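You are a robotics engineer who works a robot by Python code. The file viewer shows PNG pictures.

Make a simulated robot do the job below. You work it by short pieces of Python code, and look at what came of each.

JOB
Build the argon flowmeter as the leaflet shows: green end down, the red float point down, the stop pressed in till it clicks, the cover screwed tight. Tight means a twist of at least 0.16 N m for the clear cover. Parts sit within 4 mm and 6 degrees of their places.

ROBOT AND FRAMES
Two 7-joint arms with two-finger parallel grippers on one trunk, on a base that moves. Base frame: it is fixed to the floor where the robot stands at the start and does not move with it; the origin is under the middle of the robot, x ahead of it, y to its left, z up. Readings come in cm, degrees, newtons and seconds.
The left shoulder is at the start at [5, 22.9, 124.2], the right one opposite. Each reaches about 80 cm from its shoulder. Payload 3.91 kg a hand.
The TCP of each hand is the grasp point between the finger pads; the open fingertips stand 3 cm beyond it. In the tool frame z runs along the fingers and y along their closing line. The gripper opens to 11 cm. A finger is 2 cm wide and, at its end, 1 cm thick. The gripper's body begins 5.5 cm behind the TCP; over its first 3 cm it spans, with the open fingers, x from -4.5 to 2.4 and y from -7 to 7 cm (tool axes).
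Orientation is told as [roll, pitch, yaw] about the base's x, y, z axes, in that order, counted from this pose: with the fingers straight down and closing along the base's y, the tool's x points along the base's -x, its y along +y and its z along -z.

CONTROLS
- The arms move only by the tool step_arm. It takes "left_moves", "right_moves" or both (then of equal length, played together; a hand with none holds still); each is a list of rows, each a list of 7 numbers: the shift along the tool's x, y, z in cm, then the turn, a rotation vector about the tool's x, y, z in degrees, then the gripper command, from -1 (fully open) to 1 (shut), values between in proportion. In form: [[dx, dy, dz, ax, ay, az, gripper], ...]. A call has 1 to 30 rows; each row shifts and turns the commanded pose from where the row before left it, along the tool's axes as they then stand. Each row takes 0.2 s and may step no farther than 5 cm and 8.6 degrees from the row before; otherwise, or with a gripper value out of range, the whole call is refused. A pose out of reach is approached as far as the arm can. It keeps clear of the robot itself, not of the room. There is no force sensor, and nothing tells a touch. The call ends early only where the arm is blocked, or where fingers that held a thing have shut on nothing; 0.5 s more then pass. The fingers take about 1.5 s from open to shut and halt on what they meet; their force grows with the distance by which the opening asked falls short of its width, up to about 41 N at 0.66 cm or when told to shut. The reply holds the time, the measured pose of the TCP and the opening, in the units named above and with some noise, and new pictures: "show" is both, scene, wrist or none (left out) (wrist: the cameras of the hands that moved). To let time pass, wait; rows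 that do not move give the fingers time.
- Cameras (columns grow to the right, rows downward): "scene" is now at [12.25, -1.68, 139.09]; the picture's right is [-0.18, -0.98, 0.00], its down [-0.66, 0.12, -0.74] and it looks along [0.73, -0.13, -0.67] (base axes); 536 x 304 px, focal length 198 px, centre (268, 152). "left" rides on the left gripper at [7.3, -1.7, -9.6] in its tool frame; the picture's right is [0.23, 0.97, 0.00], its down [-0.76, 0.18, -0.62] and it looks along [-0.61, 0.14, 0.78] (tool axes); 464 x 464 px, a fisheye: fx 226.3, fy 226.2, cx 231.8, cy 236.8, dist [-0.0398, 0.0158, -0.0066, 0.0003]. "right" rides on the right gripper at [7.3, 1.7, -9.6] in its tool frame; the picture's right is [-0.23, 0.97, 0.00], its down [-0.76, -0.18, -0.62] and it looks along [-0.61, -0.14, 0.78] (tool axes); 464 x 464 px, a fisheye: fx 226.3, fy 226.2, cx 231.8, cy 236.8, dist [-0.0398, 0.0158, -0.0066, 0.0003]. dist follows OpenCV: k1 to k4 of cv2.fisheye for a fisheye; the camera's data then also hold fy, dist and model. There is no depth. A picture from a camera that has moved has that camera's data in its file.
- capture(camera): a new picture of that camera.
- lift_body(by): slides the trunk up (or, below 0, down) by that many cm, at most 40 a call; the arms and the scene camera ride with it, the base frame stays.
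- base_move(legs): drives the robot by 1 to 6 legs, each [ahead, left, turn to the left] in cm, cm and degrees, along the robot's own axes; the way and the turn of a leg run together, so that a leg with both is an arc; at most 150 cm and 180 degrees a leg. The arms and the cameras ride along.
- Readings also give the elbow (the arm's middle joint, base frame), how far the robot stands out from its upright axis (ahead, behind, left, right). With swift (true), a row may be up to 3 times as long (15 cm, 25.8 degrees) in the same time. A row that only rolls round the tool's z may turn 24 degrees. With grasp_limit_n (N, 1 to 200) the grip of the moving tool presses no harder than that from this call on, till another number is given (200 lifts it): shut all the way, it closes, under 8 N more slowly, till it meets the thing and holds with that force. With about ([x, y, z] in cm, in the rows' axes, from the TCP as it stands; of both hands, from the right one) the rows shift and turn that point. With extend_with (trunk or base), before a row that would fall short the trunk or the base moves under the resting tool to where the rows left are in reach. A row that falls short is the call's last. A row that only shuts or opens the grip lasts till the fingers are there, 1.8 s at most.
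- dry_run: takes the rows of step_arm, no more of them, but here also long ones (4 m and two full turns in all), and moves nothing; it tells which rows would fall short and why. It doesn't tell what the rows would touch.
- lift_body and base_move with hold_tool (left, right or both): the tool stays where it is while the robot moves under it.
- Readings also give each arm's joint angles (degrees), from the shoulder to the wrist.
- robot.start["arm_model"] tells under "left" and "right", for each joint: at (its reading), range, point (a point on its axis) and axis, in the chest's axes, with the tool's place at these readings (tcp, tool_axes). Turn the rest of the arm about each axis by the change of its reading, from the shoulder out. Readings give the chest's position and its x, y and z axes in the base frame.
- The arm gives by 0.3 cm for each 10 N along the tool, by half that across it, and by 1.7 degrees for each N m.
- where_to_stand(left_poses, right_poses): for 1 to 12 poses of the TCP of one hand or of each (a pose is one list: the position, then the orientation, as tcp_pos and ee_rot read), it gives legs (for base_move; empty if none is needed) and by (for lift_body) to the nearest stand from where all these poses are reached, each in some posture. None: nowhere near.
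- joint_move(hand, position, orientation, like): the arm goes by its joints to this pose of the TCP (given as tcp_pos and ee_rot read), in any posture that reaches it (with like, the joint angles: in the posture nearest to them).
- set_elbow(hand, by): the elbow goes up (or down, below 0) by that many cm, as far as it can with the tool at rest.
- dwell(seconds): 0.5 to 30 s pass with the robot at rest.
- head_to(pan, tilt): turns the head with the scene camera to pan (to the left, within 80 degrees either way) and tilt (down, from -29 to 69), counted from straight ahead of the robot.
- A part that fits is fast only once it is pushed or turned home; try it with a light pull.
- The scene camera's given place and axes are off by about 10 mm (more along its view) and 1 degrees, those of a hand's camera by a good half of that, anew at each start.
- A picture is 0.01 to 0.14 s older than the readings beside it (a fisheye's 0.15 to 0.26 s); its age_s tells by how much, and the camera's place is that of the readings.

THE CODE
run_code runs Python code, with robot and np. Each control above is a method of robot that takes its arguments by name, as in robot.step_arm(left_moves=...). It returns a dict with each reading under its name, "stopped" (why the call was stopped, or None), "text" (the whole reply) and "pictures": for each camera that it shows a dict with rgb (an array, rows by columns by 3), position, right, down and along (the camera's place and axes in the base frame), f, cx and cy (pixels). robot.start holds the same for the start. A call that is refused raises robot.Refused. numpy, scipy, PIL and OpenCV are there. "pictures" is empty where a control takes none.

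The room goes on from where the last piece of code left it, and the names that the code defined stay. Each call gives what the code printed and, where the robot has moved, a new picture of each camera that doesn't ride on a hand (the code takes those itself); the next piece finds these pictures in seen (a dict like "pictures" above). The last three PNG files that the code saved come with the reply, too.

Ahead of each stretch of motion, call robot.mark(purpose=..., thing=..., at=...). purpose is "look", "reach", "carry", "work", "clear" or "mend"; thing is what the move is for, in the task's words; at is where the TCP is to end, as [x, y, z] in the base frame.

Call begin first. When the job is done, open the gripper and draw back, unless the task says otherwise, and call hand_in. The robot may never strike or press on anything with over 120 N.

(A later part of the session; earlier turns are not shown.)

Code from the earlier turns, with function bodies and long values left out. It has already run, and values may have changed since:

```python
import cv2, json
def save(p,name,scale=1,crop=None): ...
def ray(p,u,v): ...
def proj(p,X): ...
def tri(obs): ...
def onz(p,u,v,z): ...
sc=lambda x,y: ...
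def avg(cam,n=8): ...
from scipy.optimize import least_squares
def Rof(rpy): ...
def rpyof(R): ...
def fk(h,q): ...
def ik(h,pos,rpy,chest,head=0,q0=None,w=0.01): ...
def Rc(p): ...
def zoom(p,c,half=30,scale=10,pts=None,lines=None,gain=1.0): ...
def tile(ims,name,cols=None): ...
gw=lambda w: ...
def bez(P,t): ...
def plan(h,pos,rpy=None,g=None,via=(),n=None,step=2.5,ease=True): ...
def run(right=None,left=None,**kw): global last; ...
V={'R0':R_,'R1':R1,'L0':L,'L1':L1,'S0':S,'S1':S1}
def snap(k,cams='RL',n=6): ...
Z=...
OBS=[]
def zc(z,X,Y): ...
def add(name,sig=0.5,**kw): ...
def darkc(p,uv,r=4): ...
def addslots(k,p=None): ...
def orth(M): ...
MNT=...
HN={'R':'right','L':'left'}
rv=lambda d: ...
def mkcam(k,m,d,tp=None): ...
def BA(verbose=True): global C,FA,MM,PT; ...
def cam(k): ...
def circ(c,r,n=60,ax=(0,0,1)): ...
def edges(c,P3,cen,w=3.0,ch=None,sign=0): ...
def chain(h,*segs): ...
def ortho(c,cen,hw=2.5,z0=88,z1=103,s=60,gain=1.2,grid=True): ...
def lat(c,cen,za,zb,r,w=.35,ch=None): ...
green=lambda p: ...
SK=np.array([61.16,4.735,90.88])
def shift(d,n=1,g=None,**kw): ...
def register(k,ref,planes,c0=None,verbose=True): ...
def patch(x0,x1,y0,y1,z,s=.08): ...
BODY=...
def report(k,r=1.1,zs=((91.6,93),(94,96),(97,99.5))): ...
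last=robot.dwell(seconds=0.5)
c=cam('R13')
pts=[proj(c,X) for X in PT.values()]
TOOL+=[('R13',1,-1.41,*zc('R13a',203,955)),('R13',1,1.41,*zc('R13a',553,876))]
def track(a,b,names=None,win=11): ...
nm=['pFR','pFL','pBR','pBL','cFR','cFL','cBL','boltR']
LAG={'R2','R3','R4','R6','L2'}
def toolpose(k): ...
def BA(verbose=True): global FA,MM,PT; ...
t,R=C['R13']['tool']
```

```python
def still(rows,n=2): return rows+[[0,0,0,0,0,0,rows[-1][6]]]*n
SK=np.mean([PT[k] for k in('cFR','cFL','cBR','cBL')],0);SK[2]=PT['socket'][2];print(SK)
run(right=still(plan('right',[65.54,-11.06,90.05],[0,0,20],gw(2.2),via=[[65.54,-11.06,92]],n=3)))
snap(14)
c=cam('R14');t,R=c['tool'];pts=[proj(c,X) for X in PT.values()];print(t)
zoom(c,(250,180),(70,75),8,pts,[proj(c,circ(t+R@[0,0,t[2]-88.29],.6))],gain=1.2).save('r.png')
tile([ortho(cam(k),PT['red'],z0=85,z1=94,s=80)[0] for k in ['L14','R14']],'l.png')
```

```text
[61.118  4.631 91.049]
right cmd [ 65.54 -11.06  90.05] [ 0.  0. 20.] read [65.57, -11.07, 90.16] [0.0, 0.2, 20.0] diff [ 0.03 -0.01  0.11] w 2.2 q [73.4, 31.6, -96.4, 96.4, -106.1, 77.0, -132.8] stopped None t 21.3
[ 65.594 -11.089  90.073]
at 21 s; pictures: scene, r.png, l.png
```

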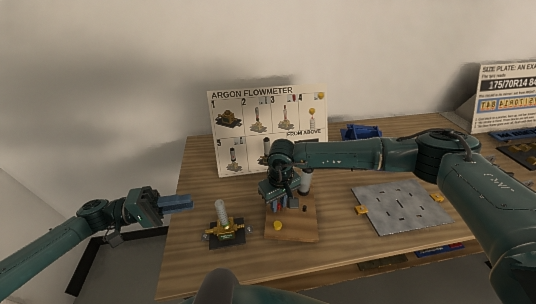

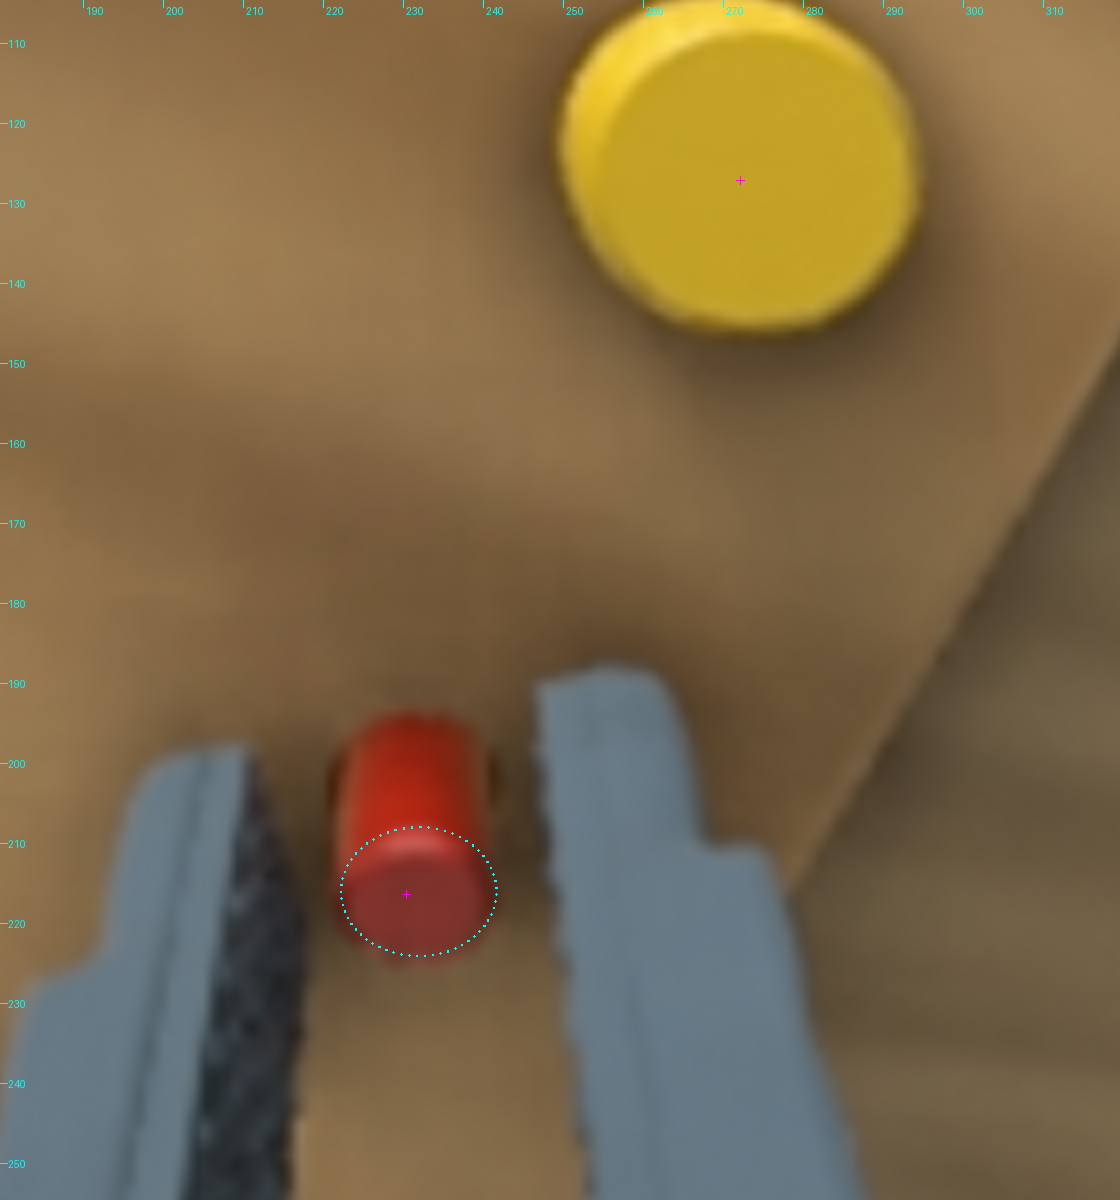

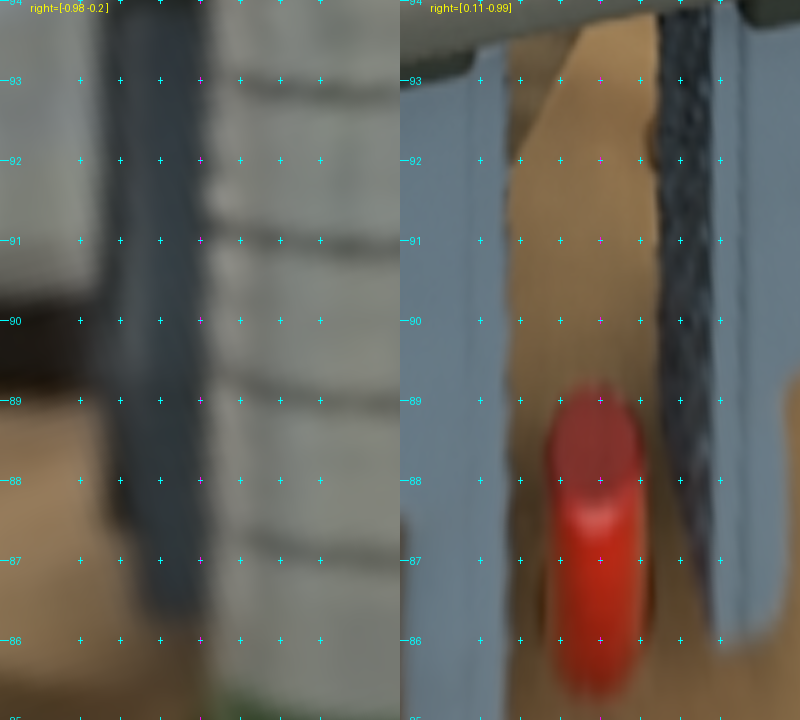

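```python
run(right=still([[0,0,0,0,0,0,1]]),grasp_limit_n=25)
snap(15)
robot.mark(purpose="carry",thing="red float",at=[61.12,4.63,103.3])
run(right=plan('right',[65.54,-11.08,92.6],n=5))
snap(16)
tile([zoom(cam(k),(232,205),(35,45),10,gain=1.2) for k in('R15','R16')],'r.png')
tile([ortho(cam(k),PT['red'],z0=85,z1=94,s=80)[0] for k in ['L15','L16']],'l.png')
```

```text
right cmd [ 65.54 -11.06  90.05] [ 0.  0. 20.] read [65.58, -11.08, 90.14] [0.0, 0.2, 20.0] diff [ 0.04 -0.02  0.09] w 1.11 q [73.4, 31.6, -96.4, 96.3, -106.1, 76.9, -132.8] stopped None t 22.7
right cmd [ 65.54 -11.08  92.6 ] [ 0.  0. 20.] read [65.4, -11.03, 92.46] [0.0, 0.1, 20.0] diff [-0.14  0.05 -0.14] w 1.11 q [75.7, 32.3, -95.1, 98.7, -104.1, 79.5, -132.0] stopped None t 24.0
at 24 s; pictures: scene, r.png, l.png
```

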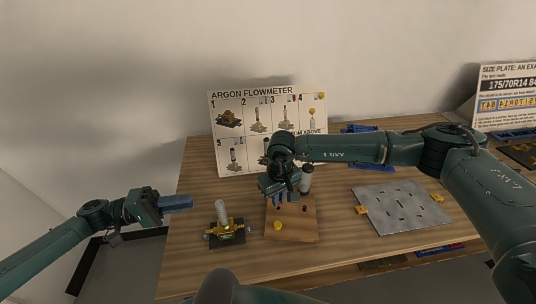

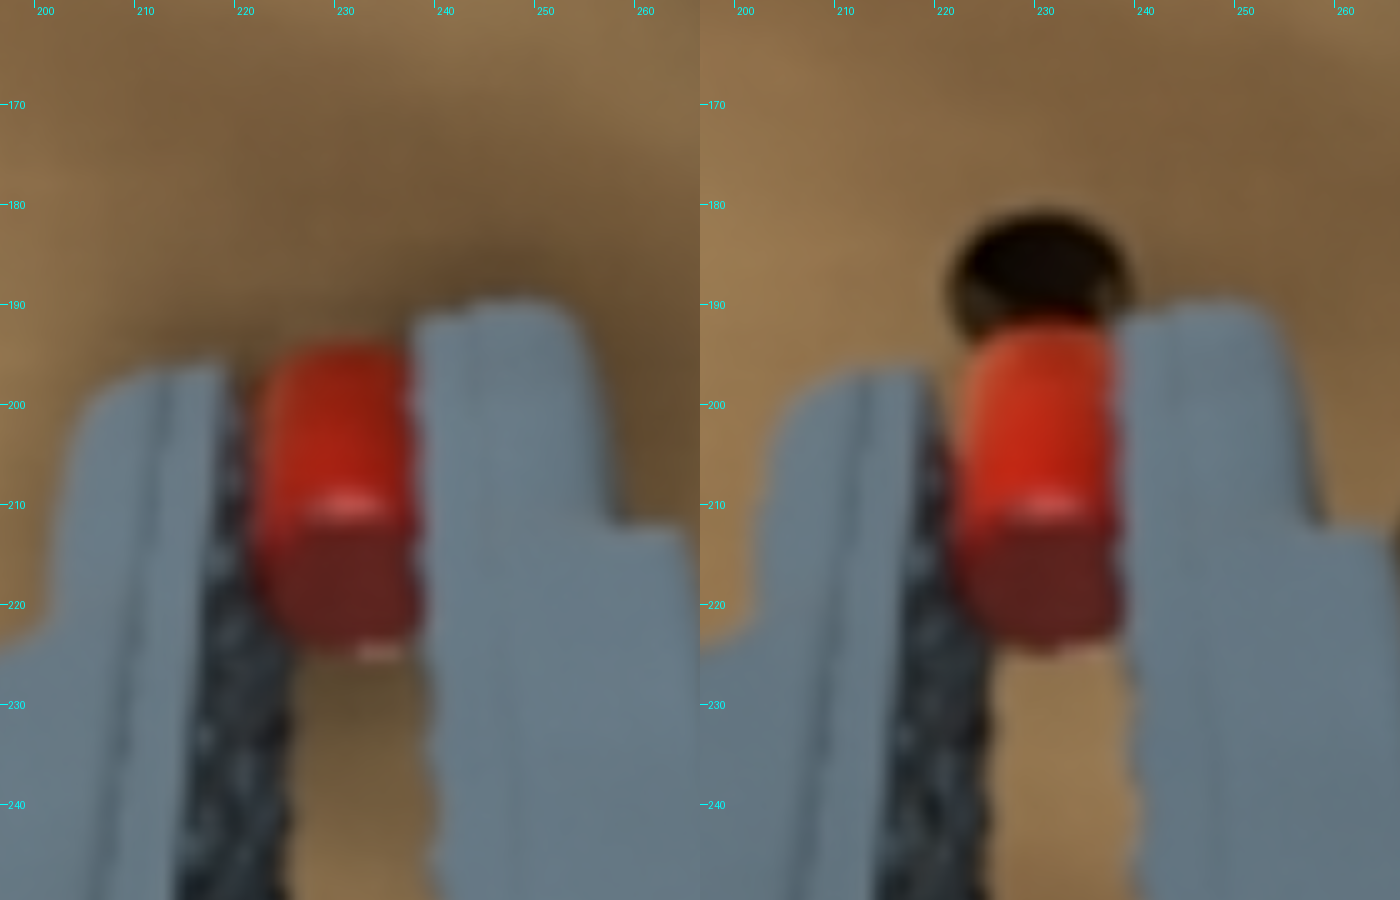

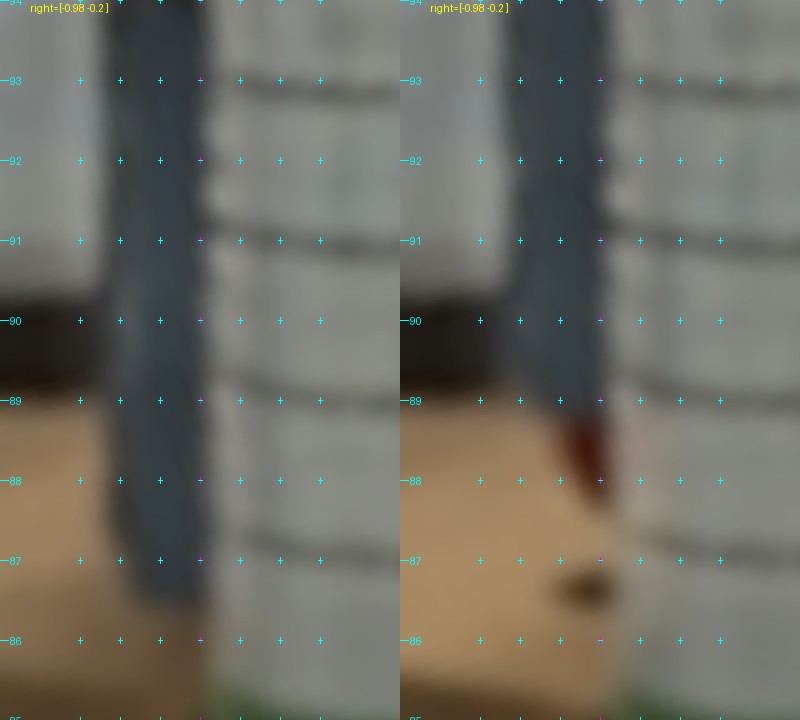

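```python
BODY=[patch(56.6,58,-0.9,10.2,85.35),patch(58,65.6,-3.0,0.0,85.35),patch(58,60,8.9,12.3,85.35),patch(58.6,59.3,2.1,7.2,89.3)]
run(right=still(plan('right',[61.1,4.63,105.7],via=[[65.5,-11,108],[61.1,4.63,110.5]],n=12)))
snap(17);register('R17','R8',BODY)
tile([ortho(cam(k),SK,z0=95,z1=106,s=100,hw=2.2)[0] for k in ['L13','L17','R17']],'l.png')
c=cam('R17');t,R=c['tool'];pts=[proj(c,X) for X in PT.values()]
zoom(c,(232,175),(60,65),9,pts,[proj(c,circ([*SK[:2],100],1.1))],gain=1.2).save('r.png')
```

```text
right cmd [ 61.1    4.63 105.7 ] [ 0.  0. 20.] read [61.17, 4.76, 105.91] [0.0, 0.1, 20.0] diff [0.07 0.13 0.21] w 1.11 q [88.0, 8.0, -87.1, 94.8, -91.7, 92.9, -113.5] stopped None t 27.0
reg R17 [-0.121 -0.106  0.03  -0.007 -0.274 -0.037] tool [ 61.076   4.638 105.904] [-0.16 -0.19 19.92] rms 0.4
at 27 s; pictures: scene, l.png, r.png
```

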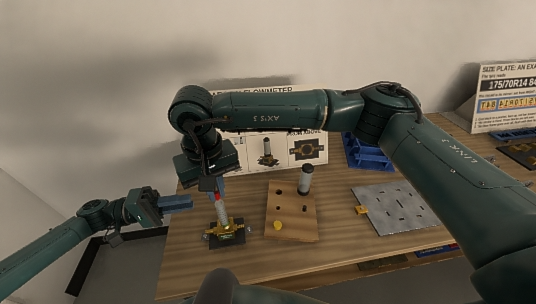

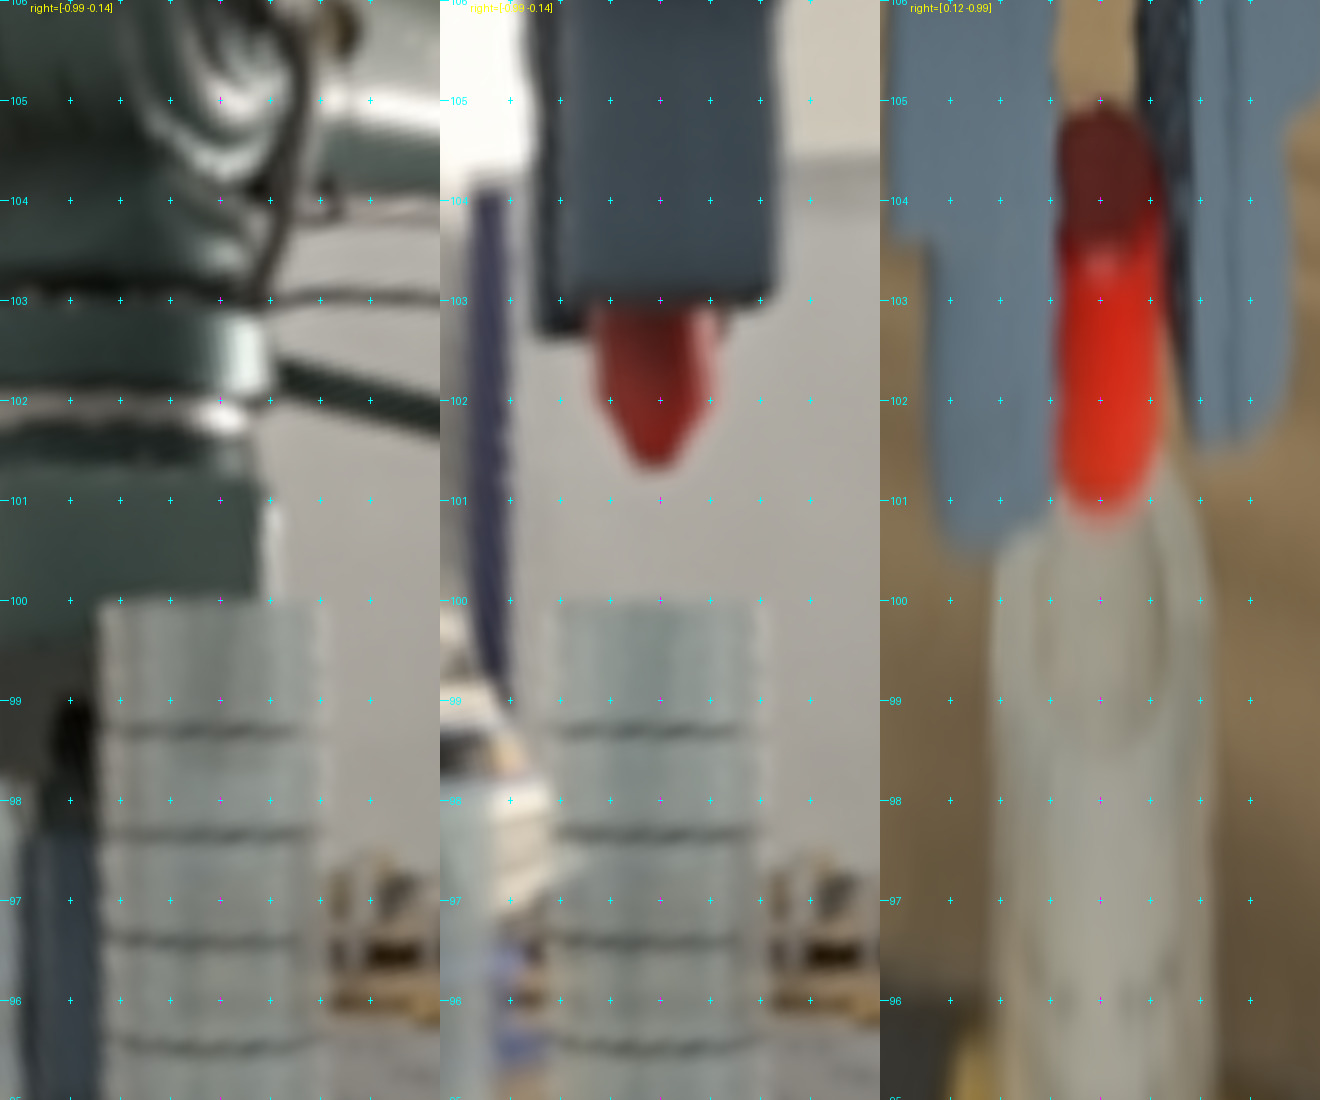

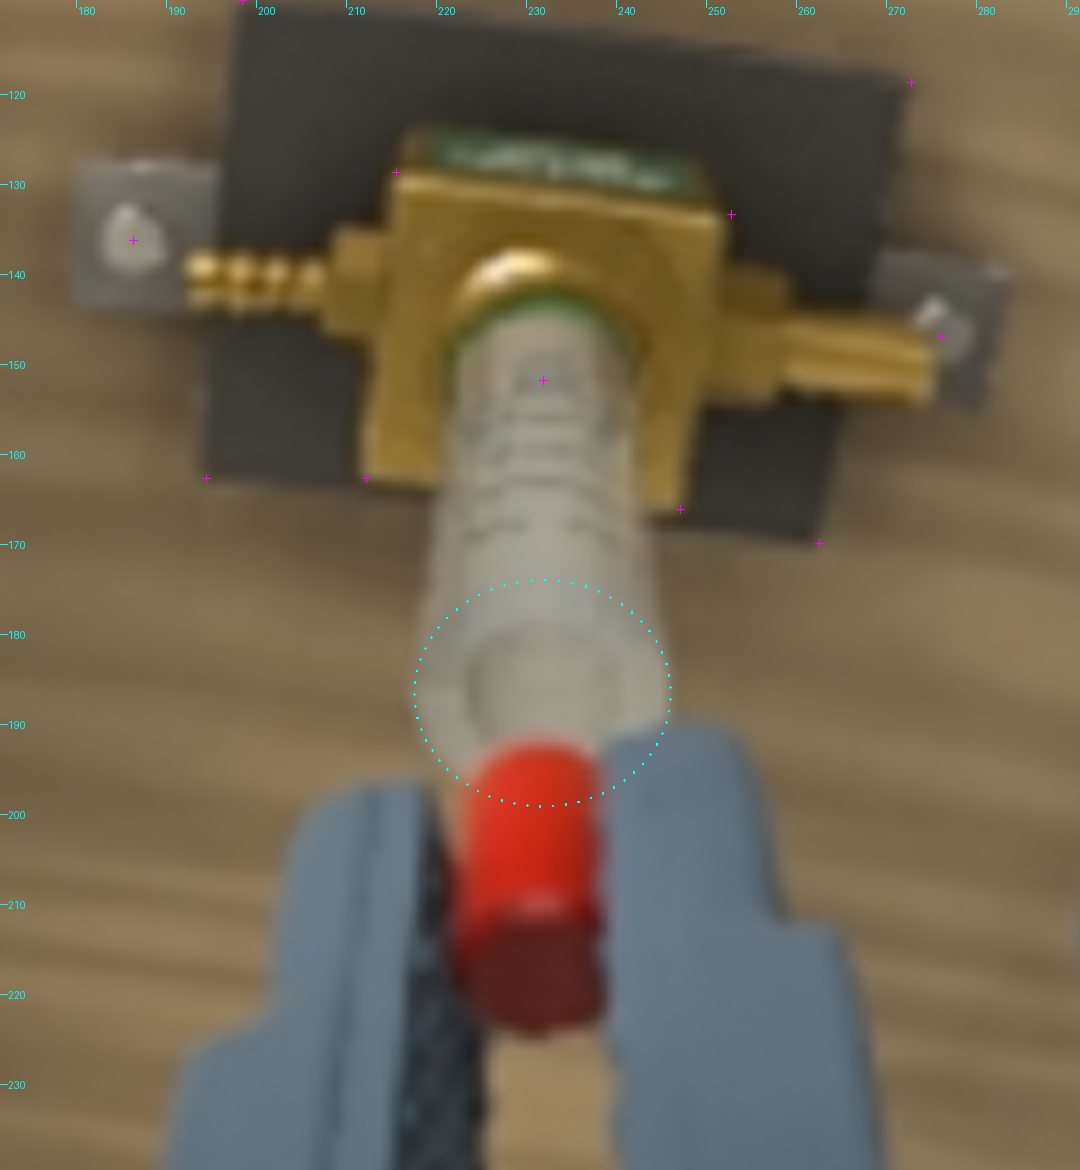

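```python
run(right=still(plan('right',[61.1,4.68,103.15],n=5)))
snap(18);register('R18','R17',BODY)
tile([ortho(cam(k),SK,z0=95,z1=105,s=100,hw=2.2)[0] for k in ['L17','L18','R18']],'l.png')
```

```text
right cmd [ 61.1    4.68 103.15] [ 0.  0. 20.] read [61.17, 4.58, 103.34] [0.0, 0.2, 20.0] diff [ 0.07 -0.1   0.19] w 1.11 q [85.7, 8.2, -89.3, 94.9, -94.2, 90.6, -113.6] stopped None t 28.5
reg R18 [-0.067 -0.119  0.029  0.176  0.003 -0.219] tool [ 61.143   4.519 103.293] [ 0.11  0.07 19.77] rms 0.4
at 29 s; pictures: scene, l.png
```

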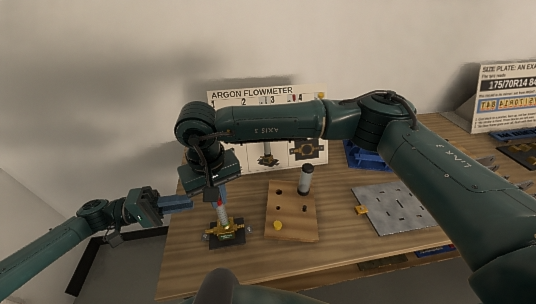

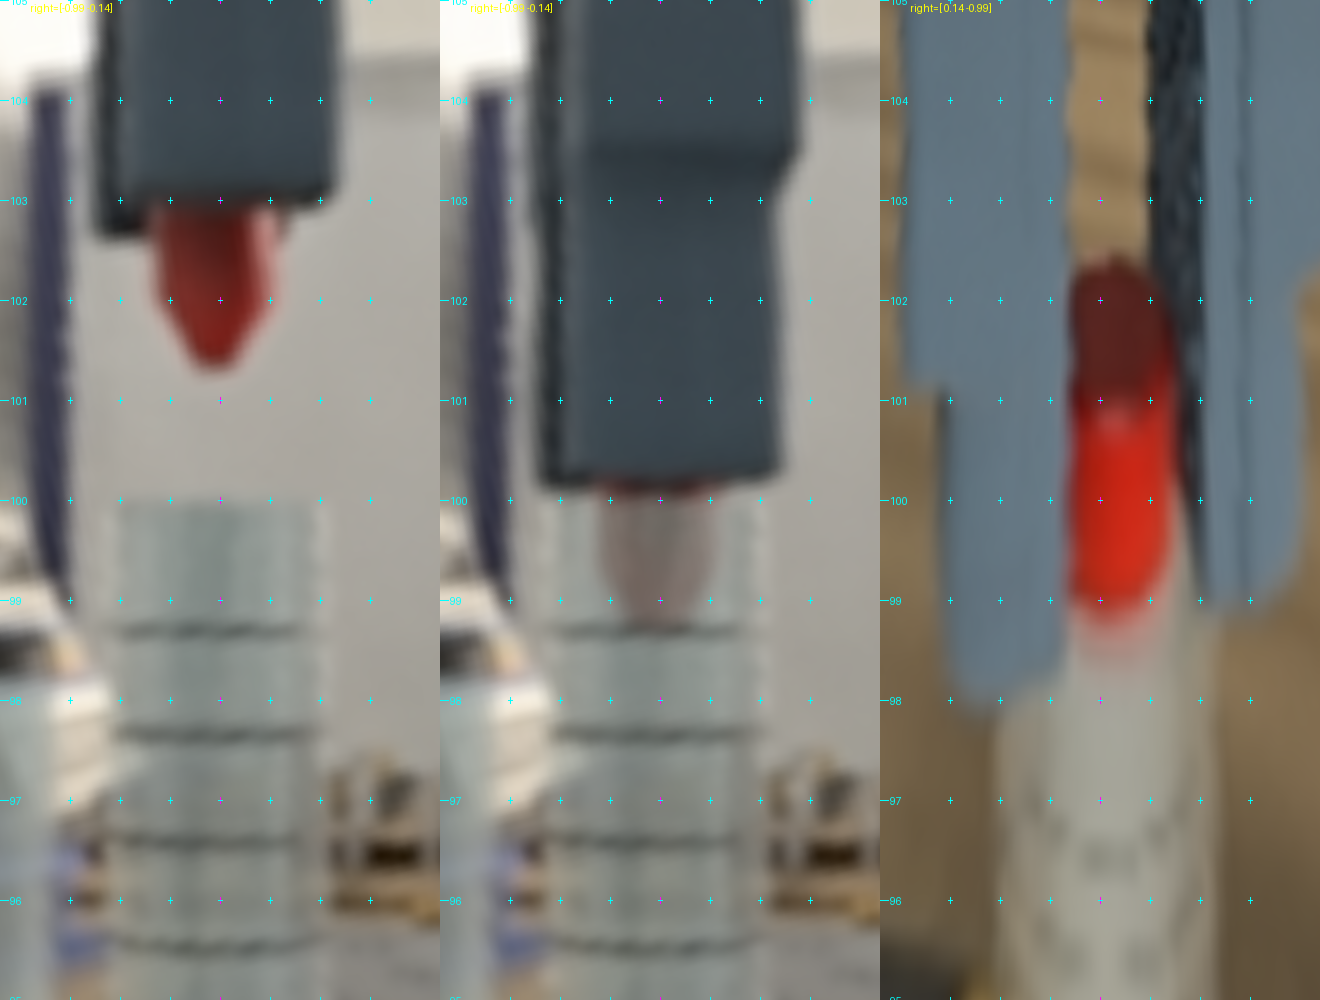

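```python
robot.mark(purpose="clear",thing="red float",at=[61.1,4.68,104.6])
run(right=[[0,0,0,0,0,0,gw(3.6)],[0,0,-0.5,0,0,0,gw(3.6)],[0,0,-1.0,0,0,0,gw(3.6)]])
snap(19)
tile([ortho(cam(k),SK,z0=88,z1=104,s=65,hw=2.4)[0] for k in ['L17','L19','R19']],'l.png')
```

```text
right cmd [ 61.1    4.68 104.65] [ 0.  0. 20.] read [61.15, 4.65, 104.8] [0.1, 0.2, 20.0] diff [ 0.05 -0.03  0.15] w 3.61 q [87.0, 8.2, -88.1, 95.0, -92.8, 91.8, -113.5] stopped None t 29.9
at 30 s; pictures: scene, l.png
```

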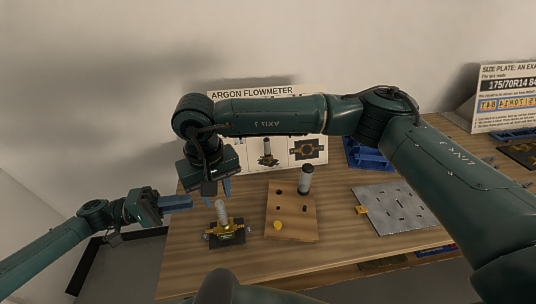

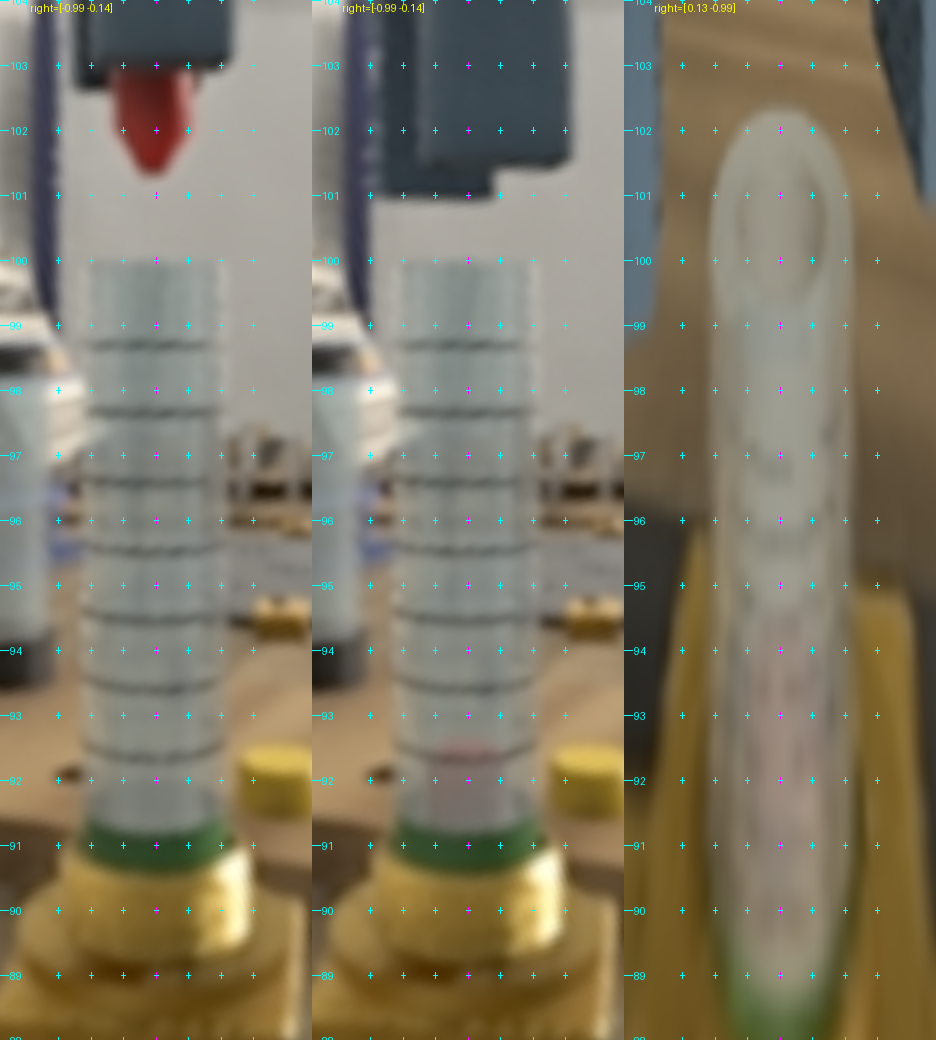

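```python
robot.mark(purpose="reach",thing="stop",at=[59.84,-9.67,89.85])
run(right=still(plan('right',[59.8,-9.6,92.0],via=[[60.2,-4,107],[59.8,-9.6,103]],n=10)))
snap(20)
c=cam('R20');t,R=c['tool'];pts=[proj(c,X) for X in PT.values()];print(t)
zoom(c,(240,195),(60,50),10,pts,[proj(c,circ(t+R@[0,0,t[2]-87.88],1.15))],gain=1.2).save('r.png')
tile([ortho(cam(k),PT['yellow'],z0=85,z1=93,s=90)[0] for k in ['L20','R20']],'l.png')
```

```text
right cmd [59.8 -9.6 92. ] [ 0.  0. 20.] read [59.8, -9.58, 92.02] [0.0, 0.2, 20.0] diff [0.   0.02 0.02] w 3.61 q [75.6, 33.3, -98.3, 110.1, -107.1, 79.3, -120.9] stopped None t 32.4
[59.87  -9.591 91.973]
at 32 s; pictures: scene, r.png, l.png
```

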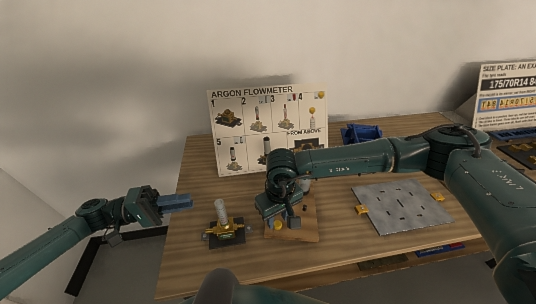

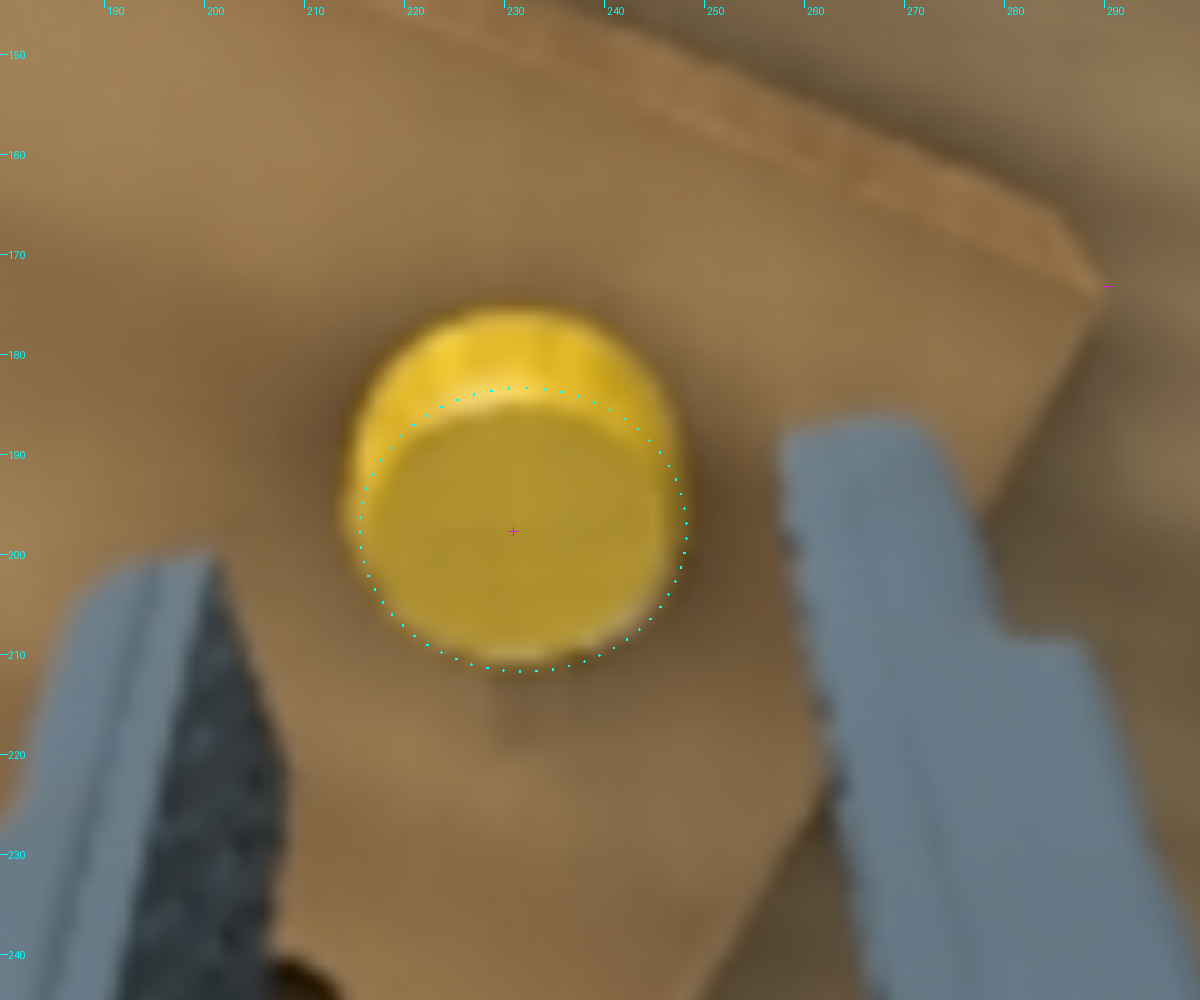

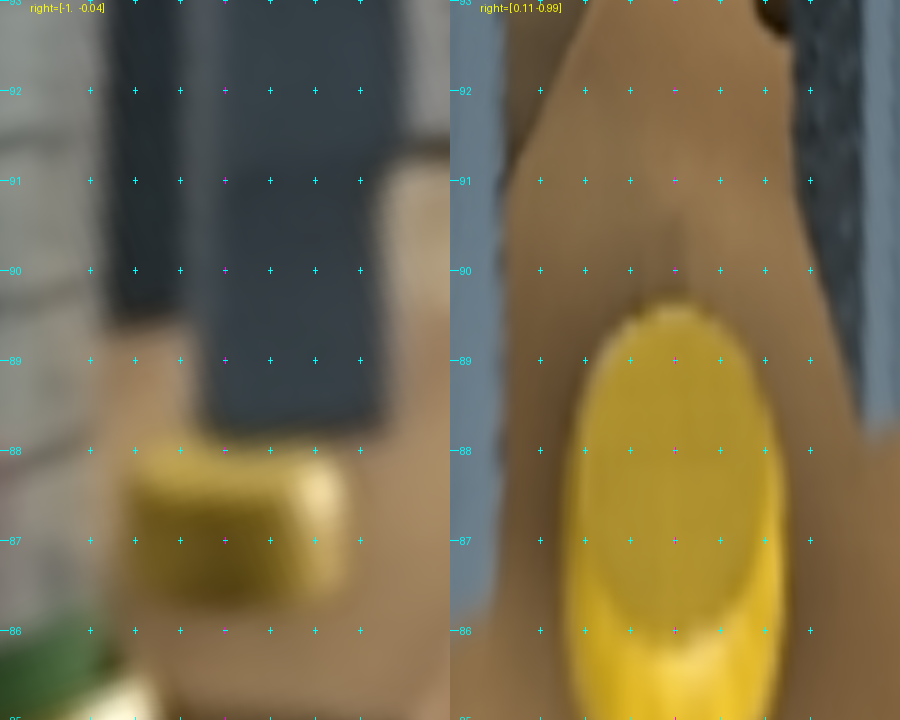

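```python
rows=plan('right',[59.76,-9.65,89.8],n=3)
run(right=still(rows+[[0,0,0,0,0,0,rows[-1][6]],[0,0,0,0,0,0,1]]),grasp_limit_n=40)
snap(21)
robot.mark(purpose="carry",thing="stop",at=[61.12,4.63,103.3])
if 2.0<last['right_width']<2.6:
    run(right=plan('right',[59.8,-9.68,92.3],n=5))
snap(22)
tile([zoom(cam(k),(232,205),(40,45),9,gain=1.2) for k in('R21','R22')],'r.png')
tile([ortho(cam(k),PT['yellow'],z0=85,z1=93,s=90)[0] for k in ['L21','L22']],'l.png')
```

```text
right cmd [59.76 -9.65 89.8 ] [ 0.  0. 20.] read [59.78, -9.65, 89.83] [0.1, 0.2, 20.0] diff [0.02 0.   0.03] w 2.26 q [73.5, 32.9, -99.7, 108.2, -109.4, 77.2, -121.5] stopped None t 34.2
right cmd [59.8  -9.68 92.3 ] [ 0.  0. 20.] read [59.79, -9.86, 92.44] [0.1, 0.2, 20.0] diff [-0.01 -0.18  0.14] w 2.26 q [75.9, 33.9, -98.0, 110.5, -106.7, 79.7, -121.2] stopped None t 35.6
at 36 s; pictures: scene, r.png, l.png
```

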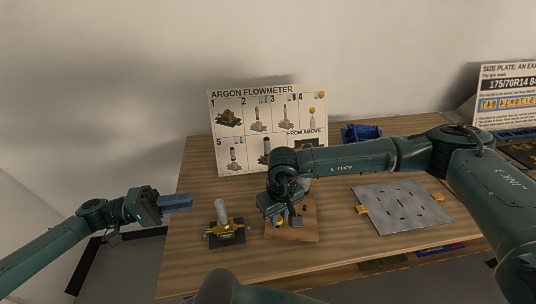

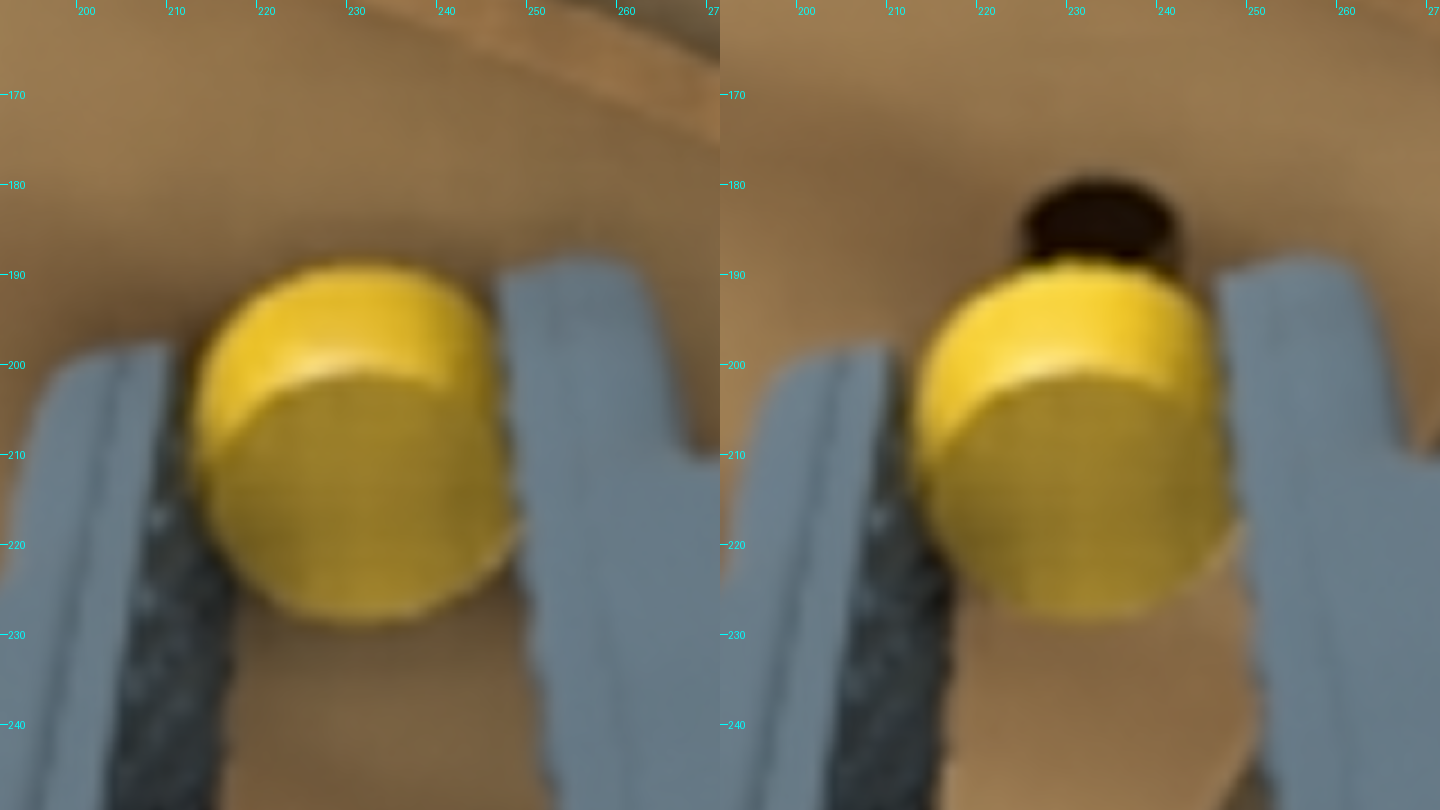

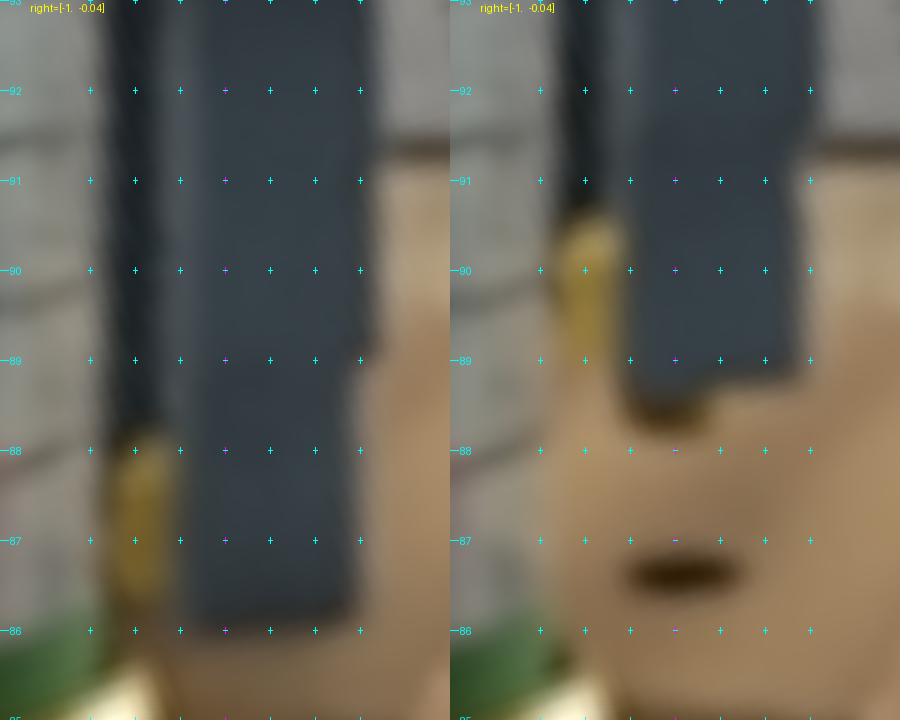

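```python
run(right=still(plan('right',[61.15,4.66,104.6],via=[[59.8,-9.7,107],[61.15,4.66,110]],n=11)))
snap(23);register('R23','R17',BODY)
tile([ortho(cam(k),SK,z0=95,z1=106,s=100,hw=2.2)[0] for k in ['L20','L23','R23']],'l.png')
yel=lambda p:.5*(p[...,0]+p[...,1])-p[...,2]
print('tube L',lat(cam('L20'),SK,99,99.8,1.1),'tube R',lat(cam('R23'),SK,97,99,1.1),'plug L',lat(cam('L23'),SK,101,101.35,.65,ch=yel))
```

```text
right cmd [ 61.15   4.66 104.6 ] [ 0.  0. 20.] read [61.28, 4.81, 104.56] [0.1, 0.2, 20.0] diff [ 0.13  0.15 -0.04] w 2.26 q [87.6, 8.0, -88.5, 94.5, -92.2, 91.4, -113.7] stopped None t 38.3
reg R23 [-0.062 -0.009  0.1   -0.175 -0.003 -0.151] tool [ 61.275   4.771 104.641] [-0.11  0.18 19.83] rms 0.28
tube L (np.float64(-0.195), np.float64(1.281), array([-0.99 , -0.139])) tube R (np.float64(0.009), np.float64(1.099), array([ 0.105, -0.995])) plug L (np.float64(-0.164), np.float64(0.65), array([-0.99 , -0.139]))
at 38 s; pictures: scene, l.png
```

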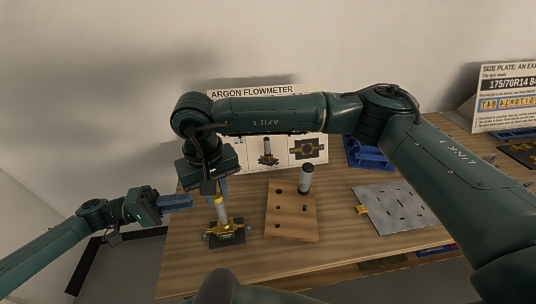

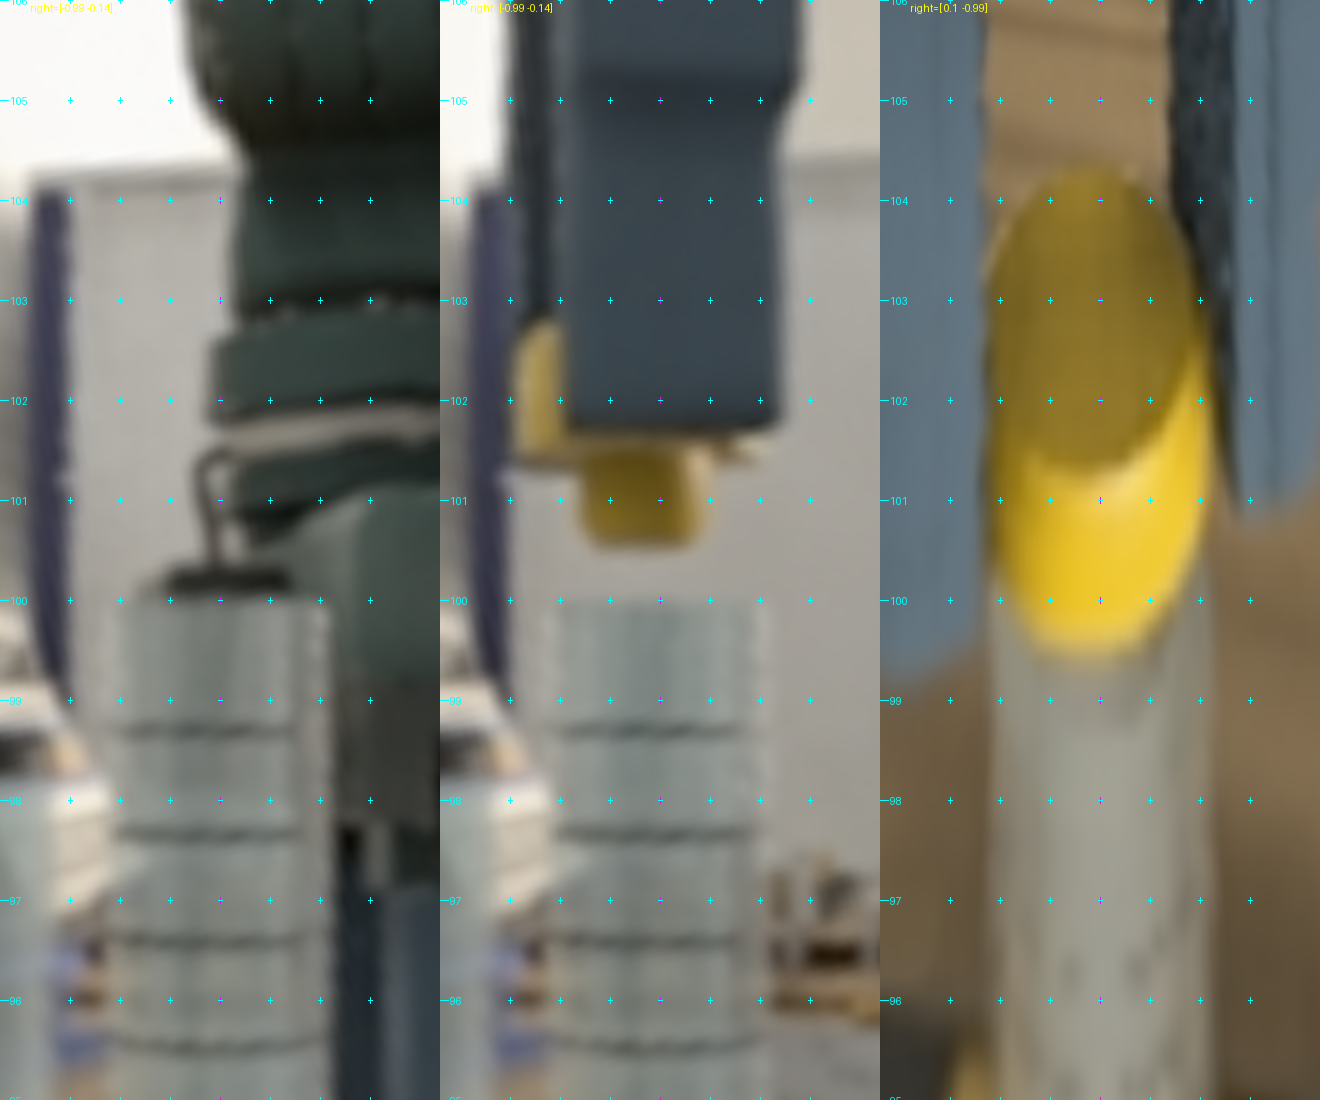

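```python
run(right=still(plan('right',[61.06,4.63,104.1],n=2)))
snap(24);register('R24','R17',BODY)
tile([ortho(cam(k),SK,z0=96,z1=105,s=120,hw=2.2)[0] for k in ['L24','R24']],'l.png')
print('tube R',lat(cam('R24'),SK,97,98.6,1.1),'plug L',lat(cam('L24'),SK,100.5,100.85,.65,ch=yel))
```

```text
right cmd [ 61.06   4.63 104.1 ] [ 0.  0. 20.] read [61.1, 4.65, 104.05] [0.0, 0.2, 20.0] diff [ 0.04  0.02 -0.05] w 2.26 q [87.2, 8.4, -88.9, 95.0, -92.6, 91.0, -113.6] stopped None t 39.2
reg R24 [ 0.004 -0.032  0.05   0.099  0.021 -0.254] tool [ 61.184   4.501 104.087] [ 0.06  0.11 19.68] rms 0.32
tube R (np.float64(0.034), np.float64(1.088), array([ 0.139, -0.99 ])) plug L (np.float64(-0.015), np.float64(0.64), array([-0.99 , -0.139]))
at 39 s; pictures: scene, l.png
```

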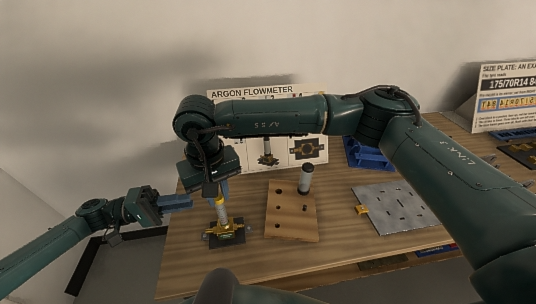

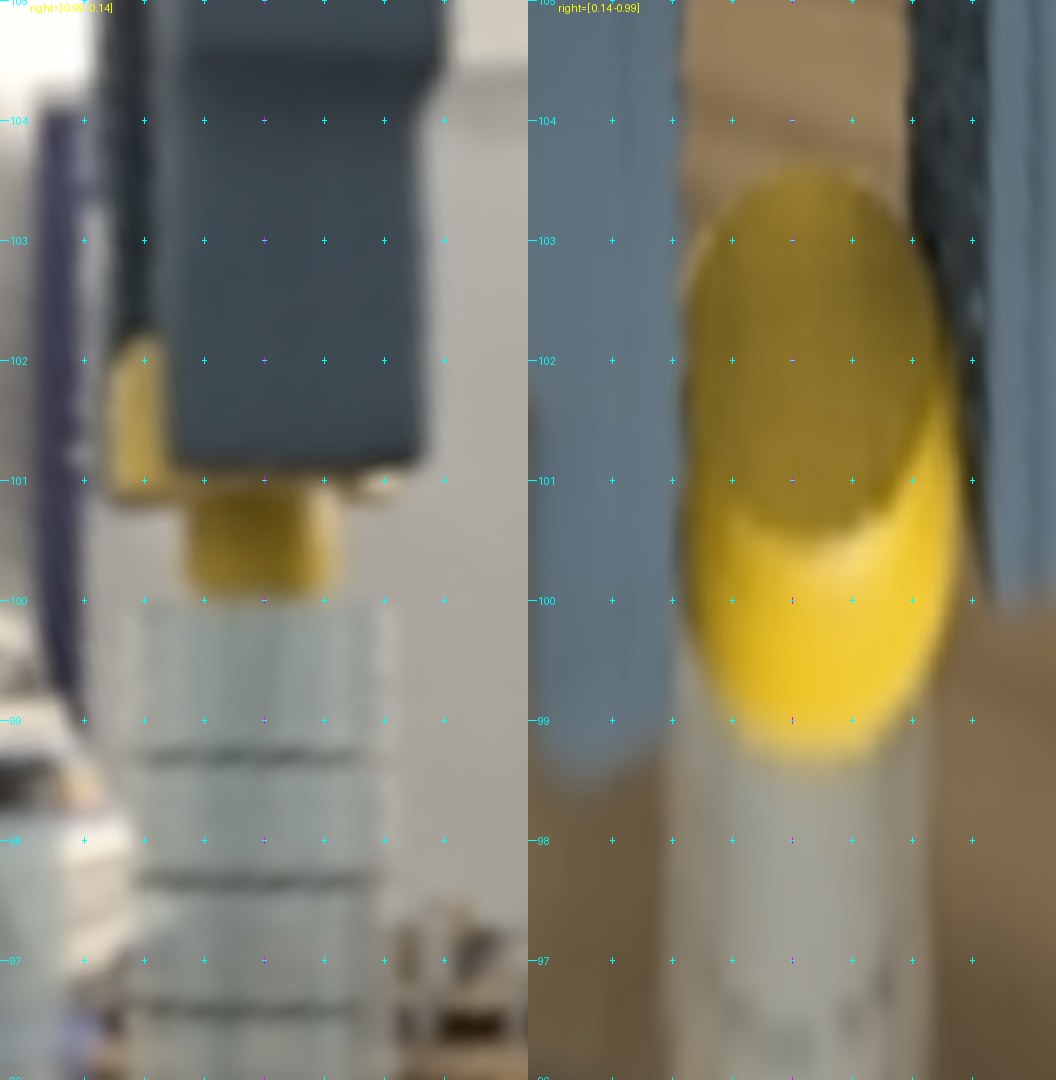

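```python
run(right=still(plan('right',[61.07,4.76,104.1],n=1)))
snap(25);register('R25','R17',BODY)
tile([ortho(cam(k),SK,z0=96,z1=105,s=120,hw=2.2)[0] for k in ['L25','R25']],'l.png')
print('tube R',lat(cam('R25'),SK,97,98.6,1.1),'plug L',lat(cam('L25'),SK,100.4,100.75,.65,ch=yel))
```

```text
right cmd [ 61.07   4.76 104.1 ] [ 0.  0. 20.] read [61.18, 4.78, 104.1] [0.1, 0.2, 20.0] diff [0.11 0.02 0.  ] w 2.26 q [87.2, 8.0, -89.0, 94.6, -92.7, 91.0, -113.7] stopped None t 39.9
reg R25 [-0.04  -0.069 -0.022  0.031  0.062 -0.066] tool [ 61.221   4.714 104.083] [ 0.05  0.2  19.93] rms 0.33
tube R (np.float64(0.046), np.float64(1.081), array([ 0.117, -0.993])) plug L (np.float64(-0.072), np.float64(0.649), array([-0.99 , -0.139]))
at 40 s; pictures: scene, l.png
```

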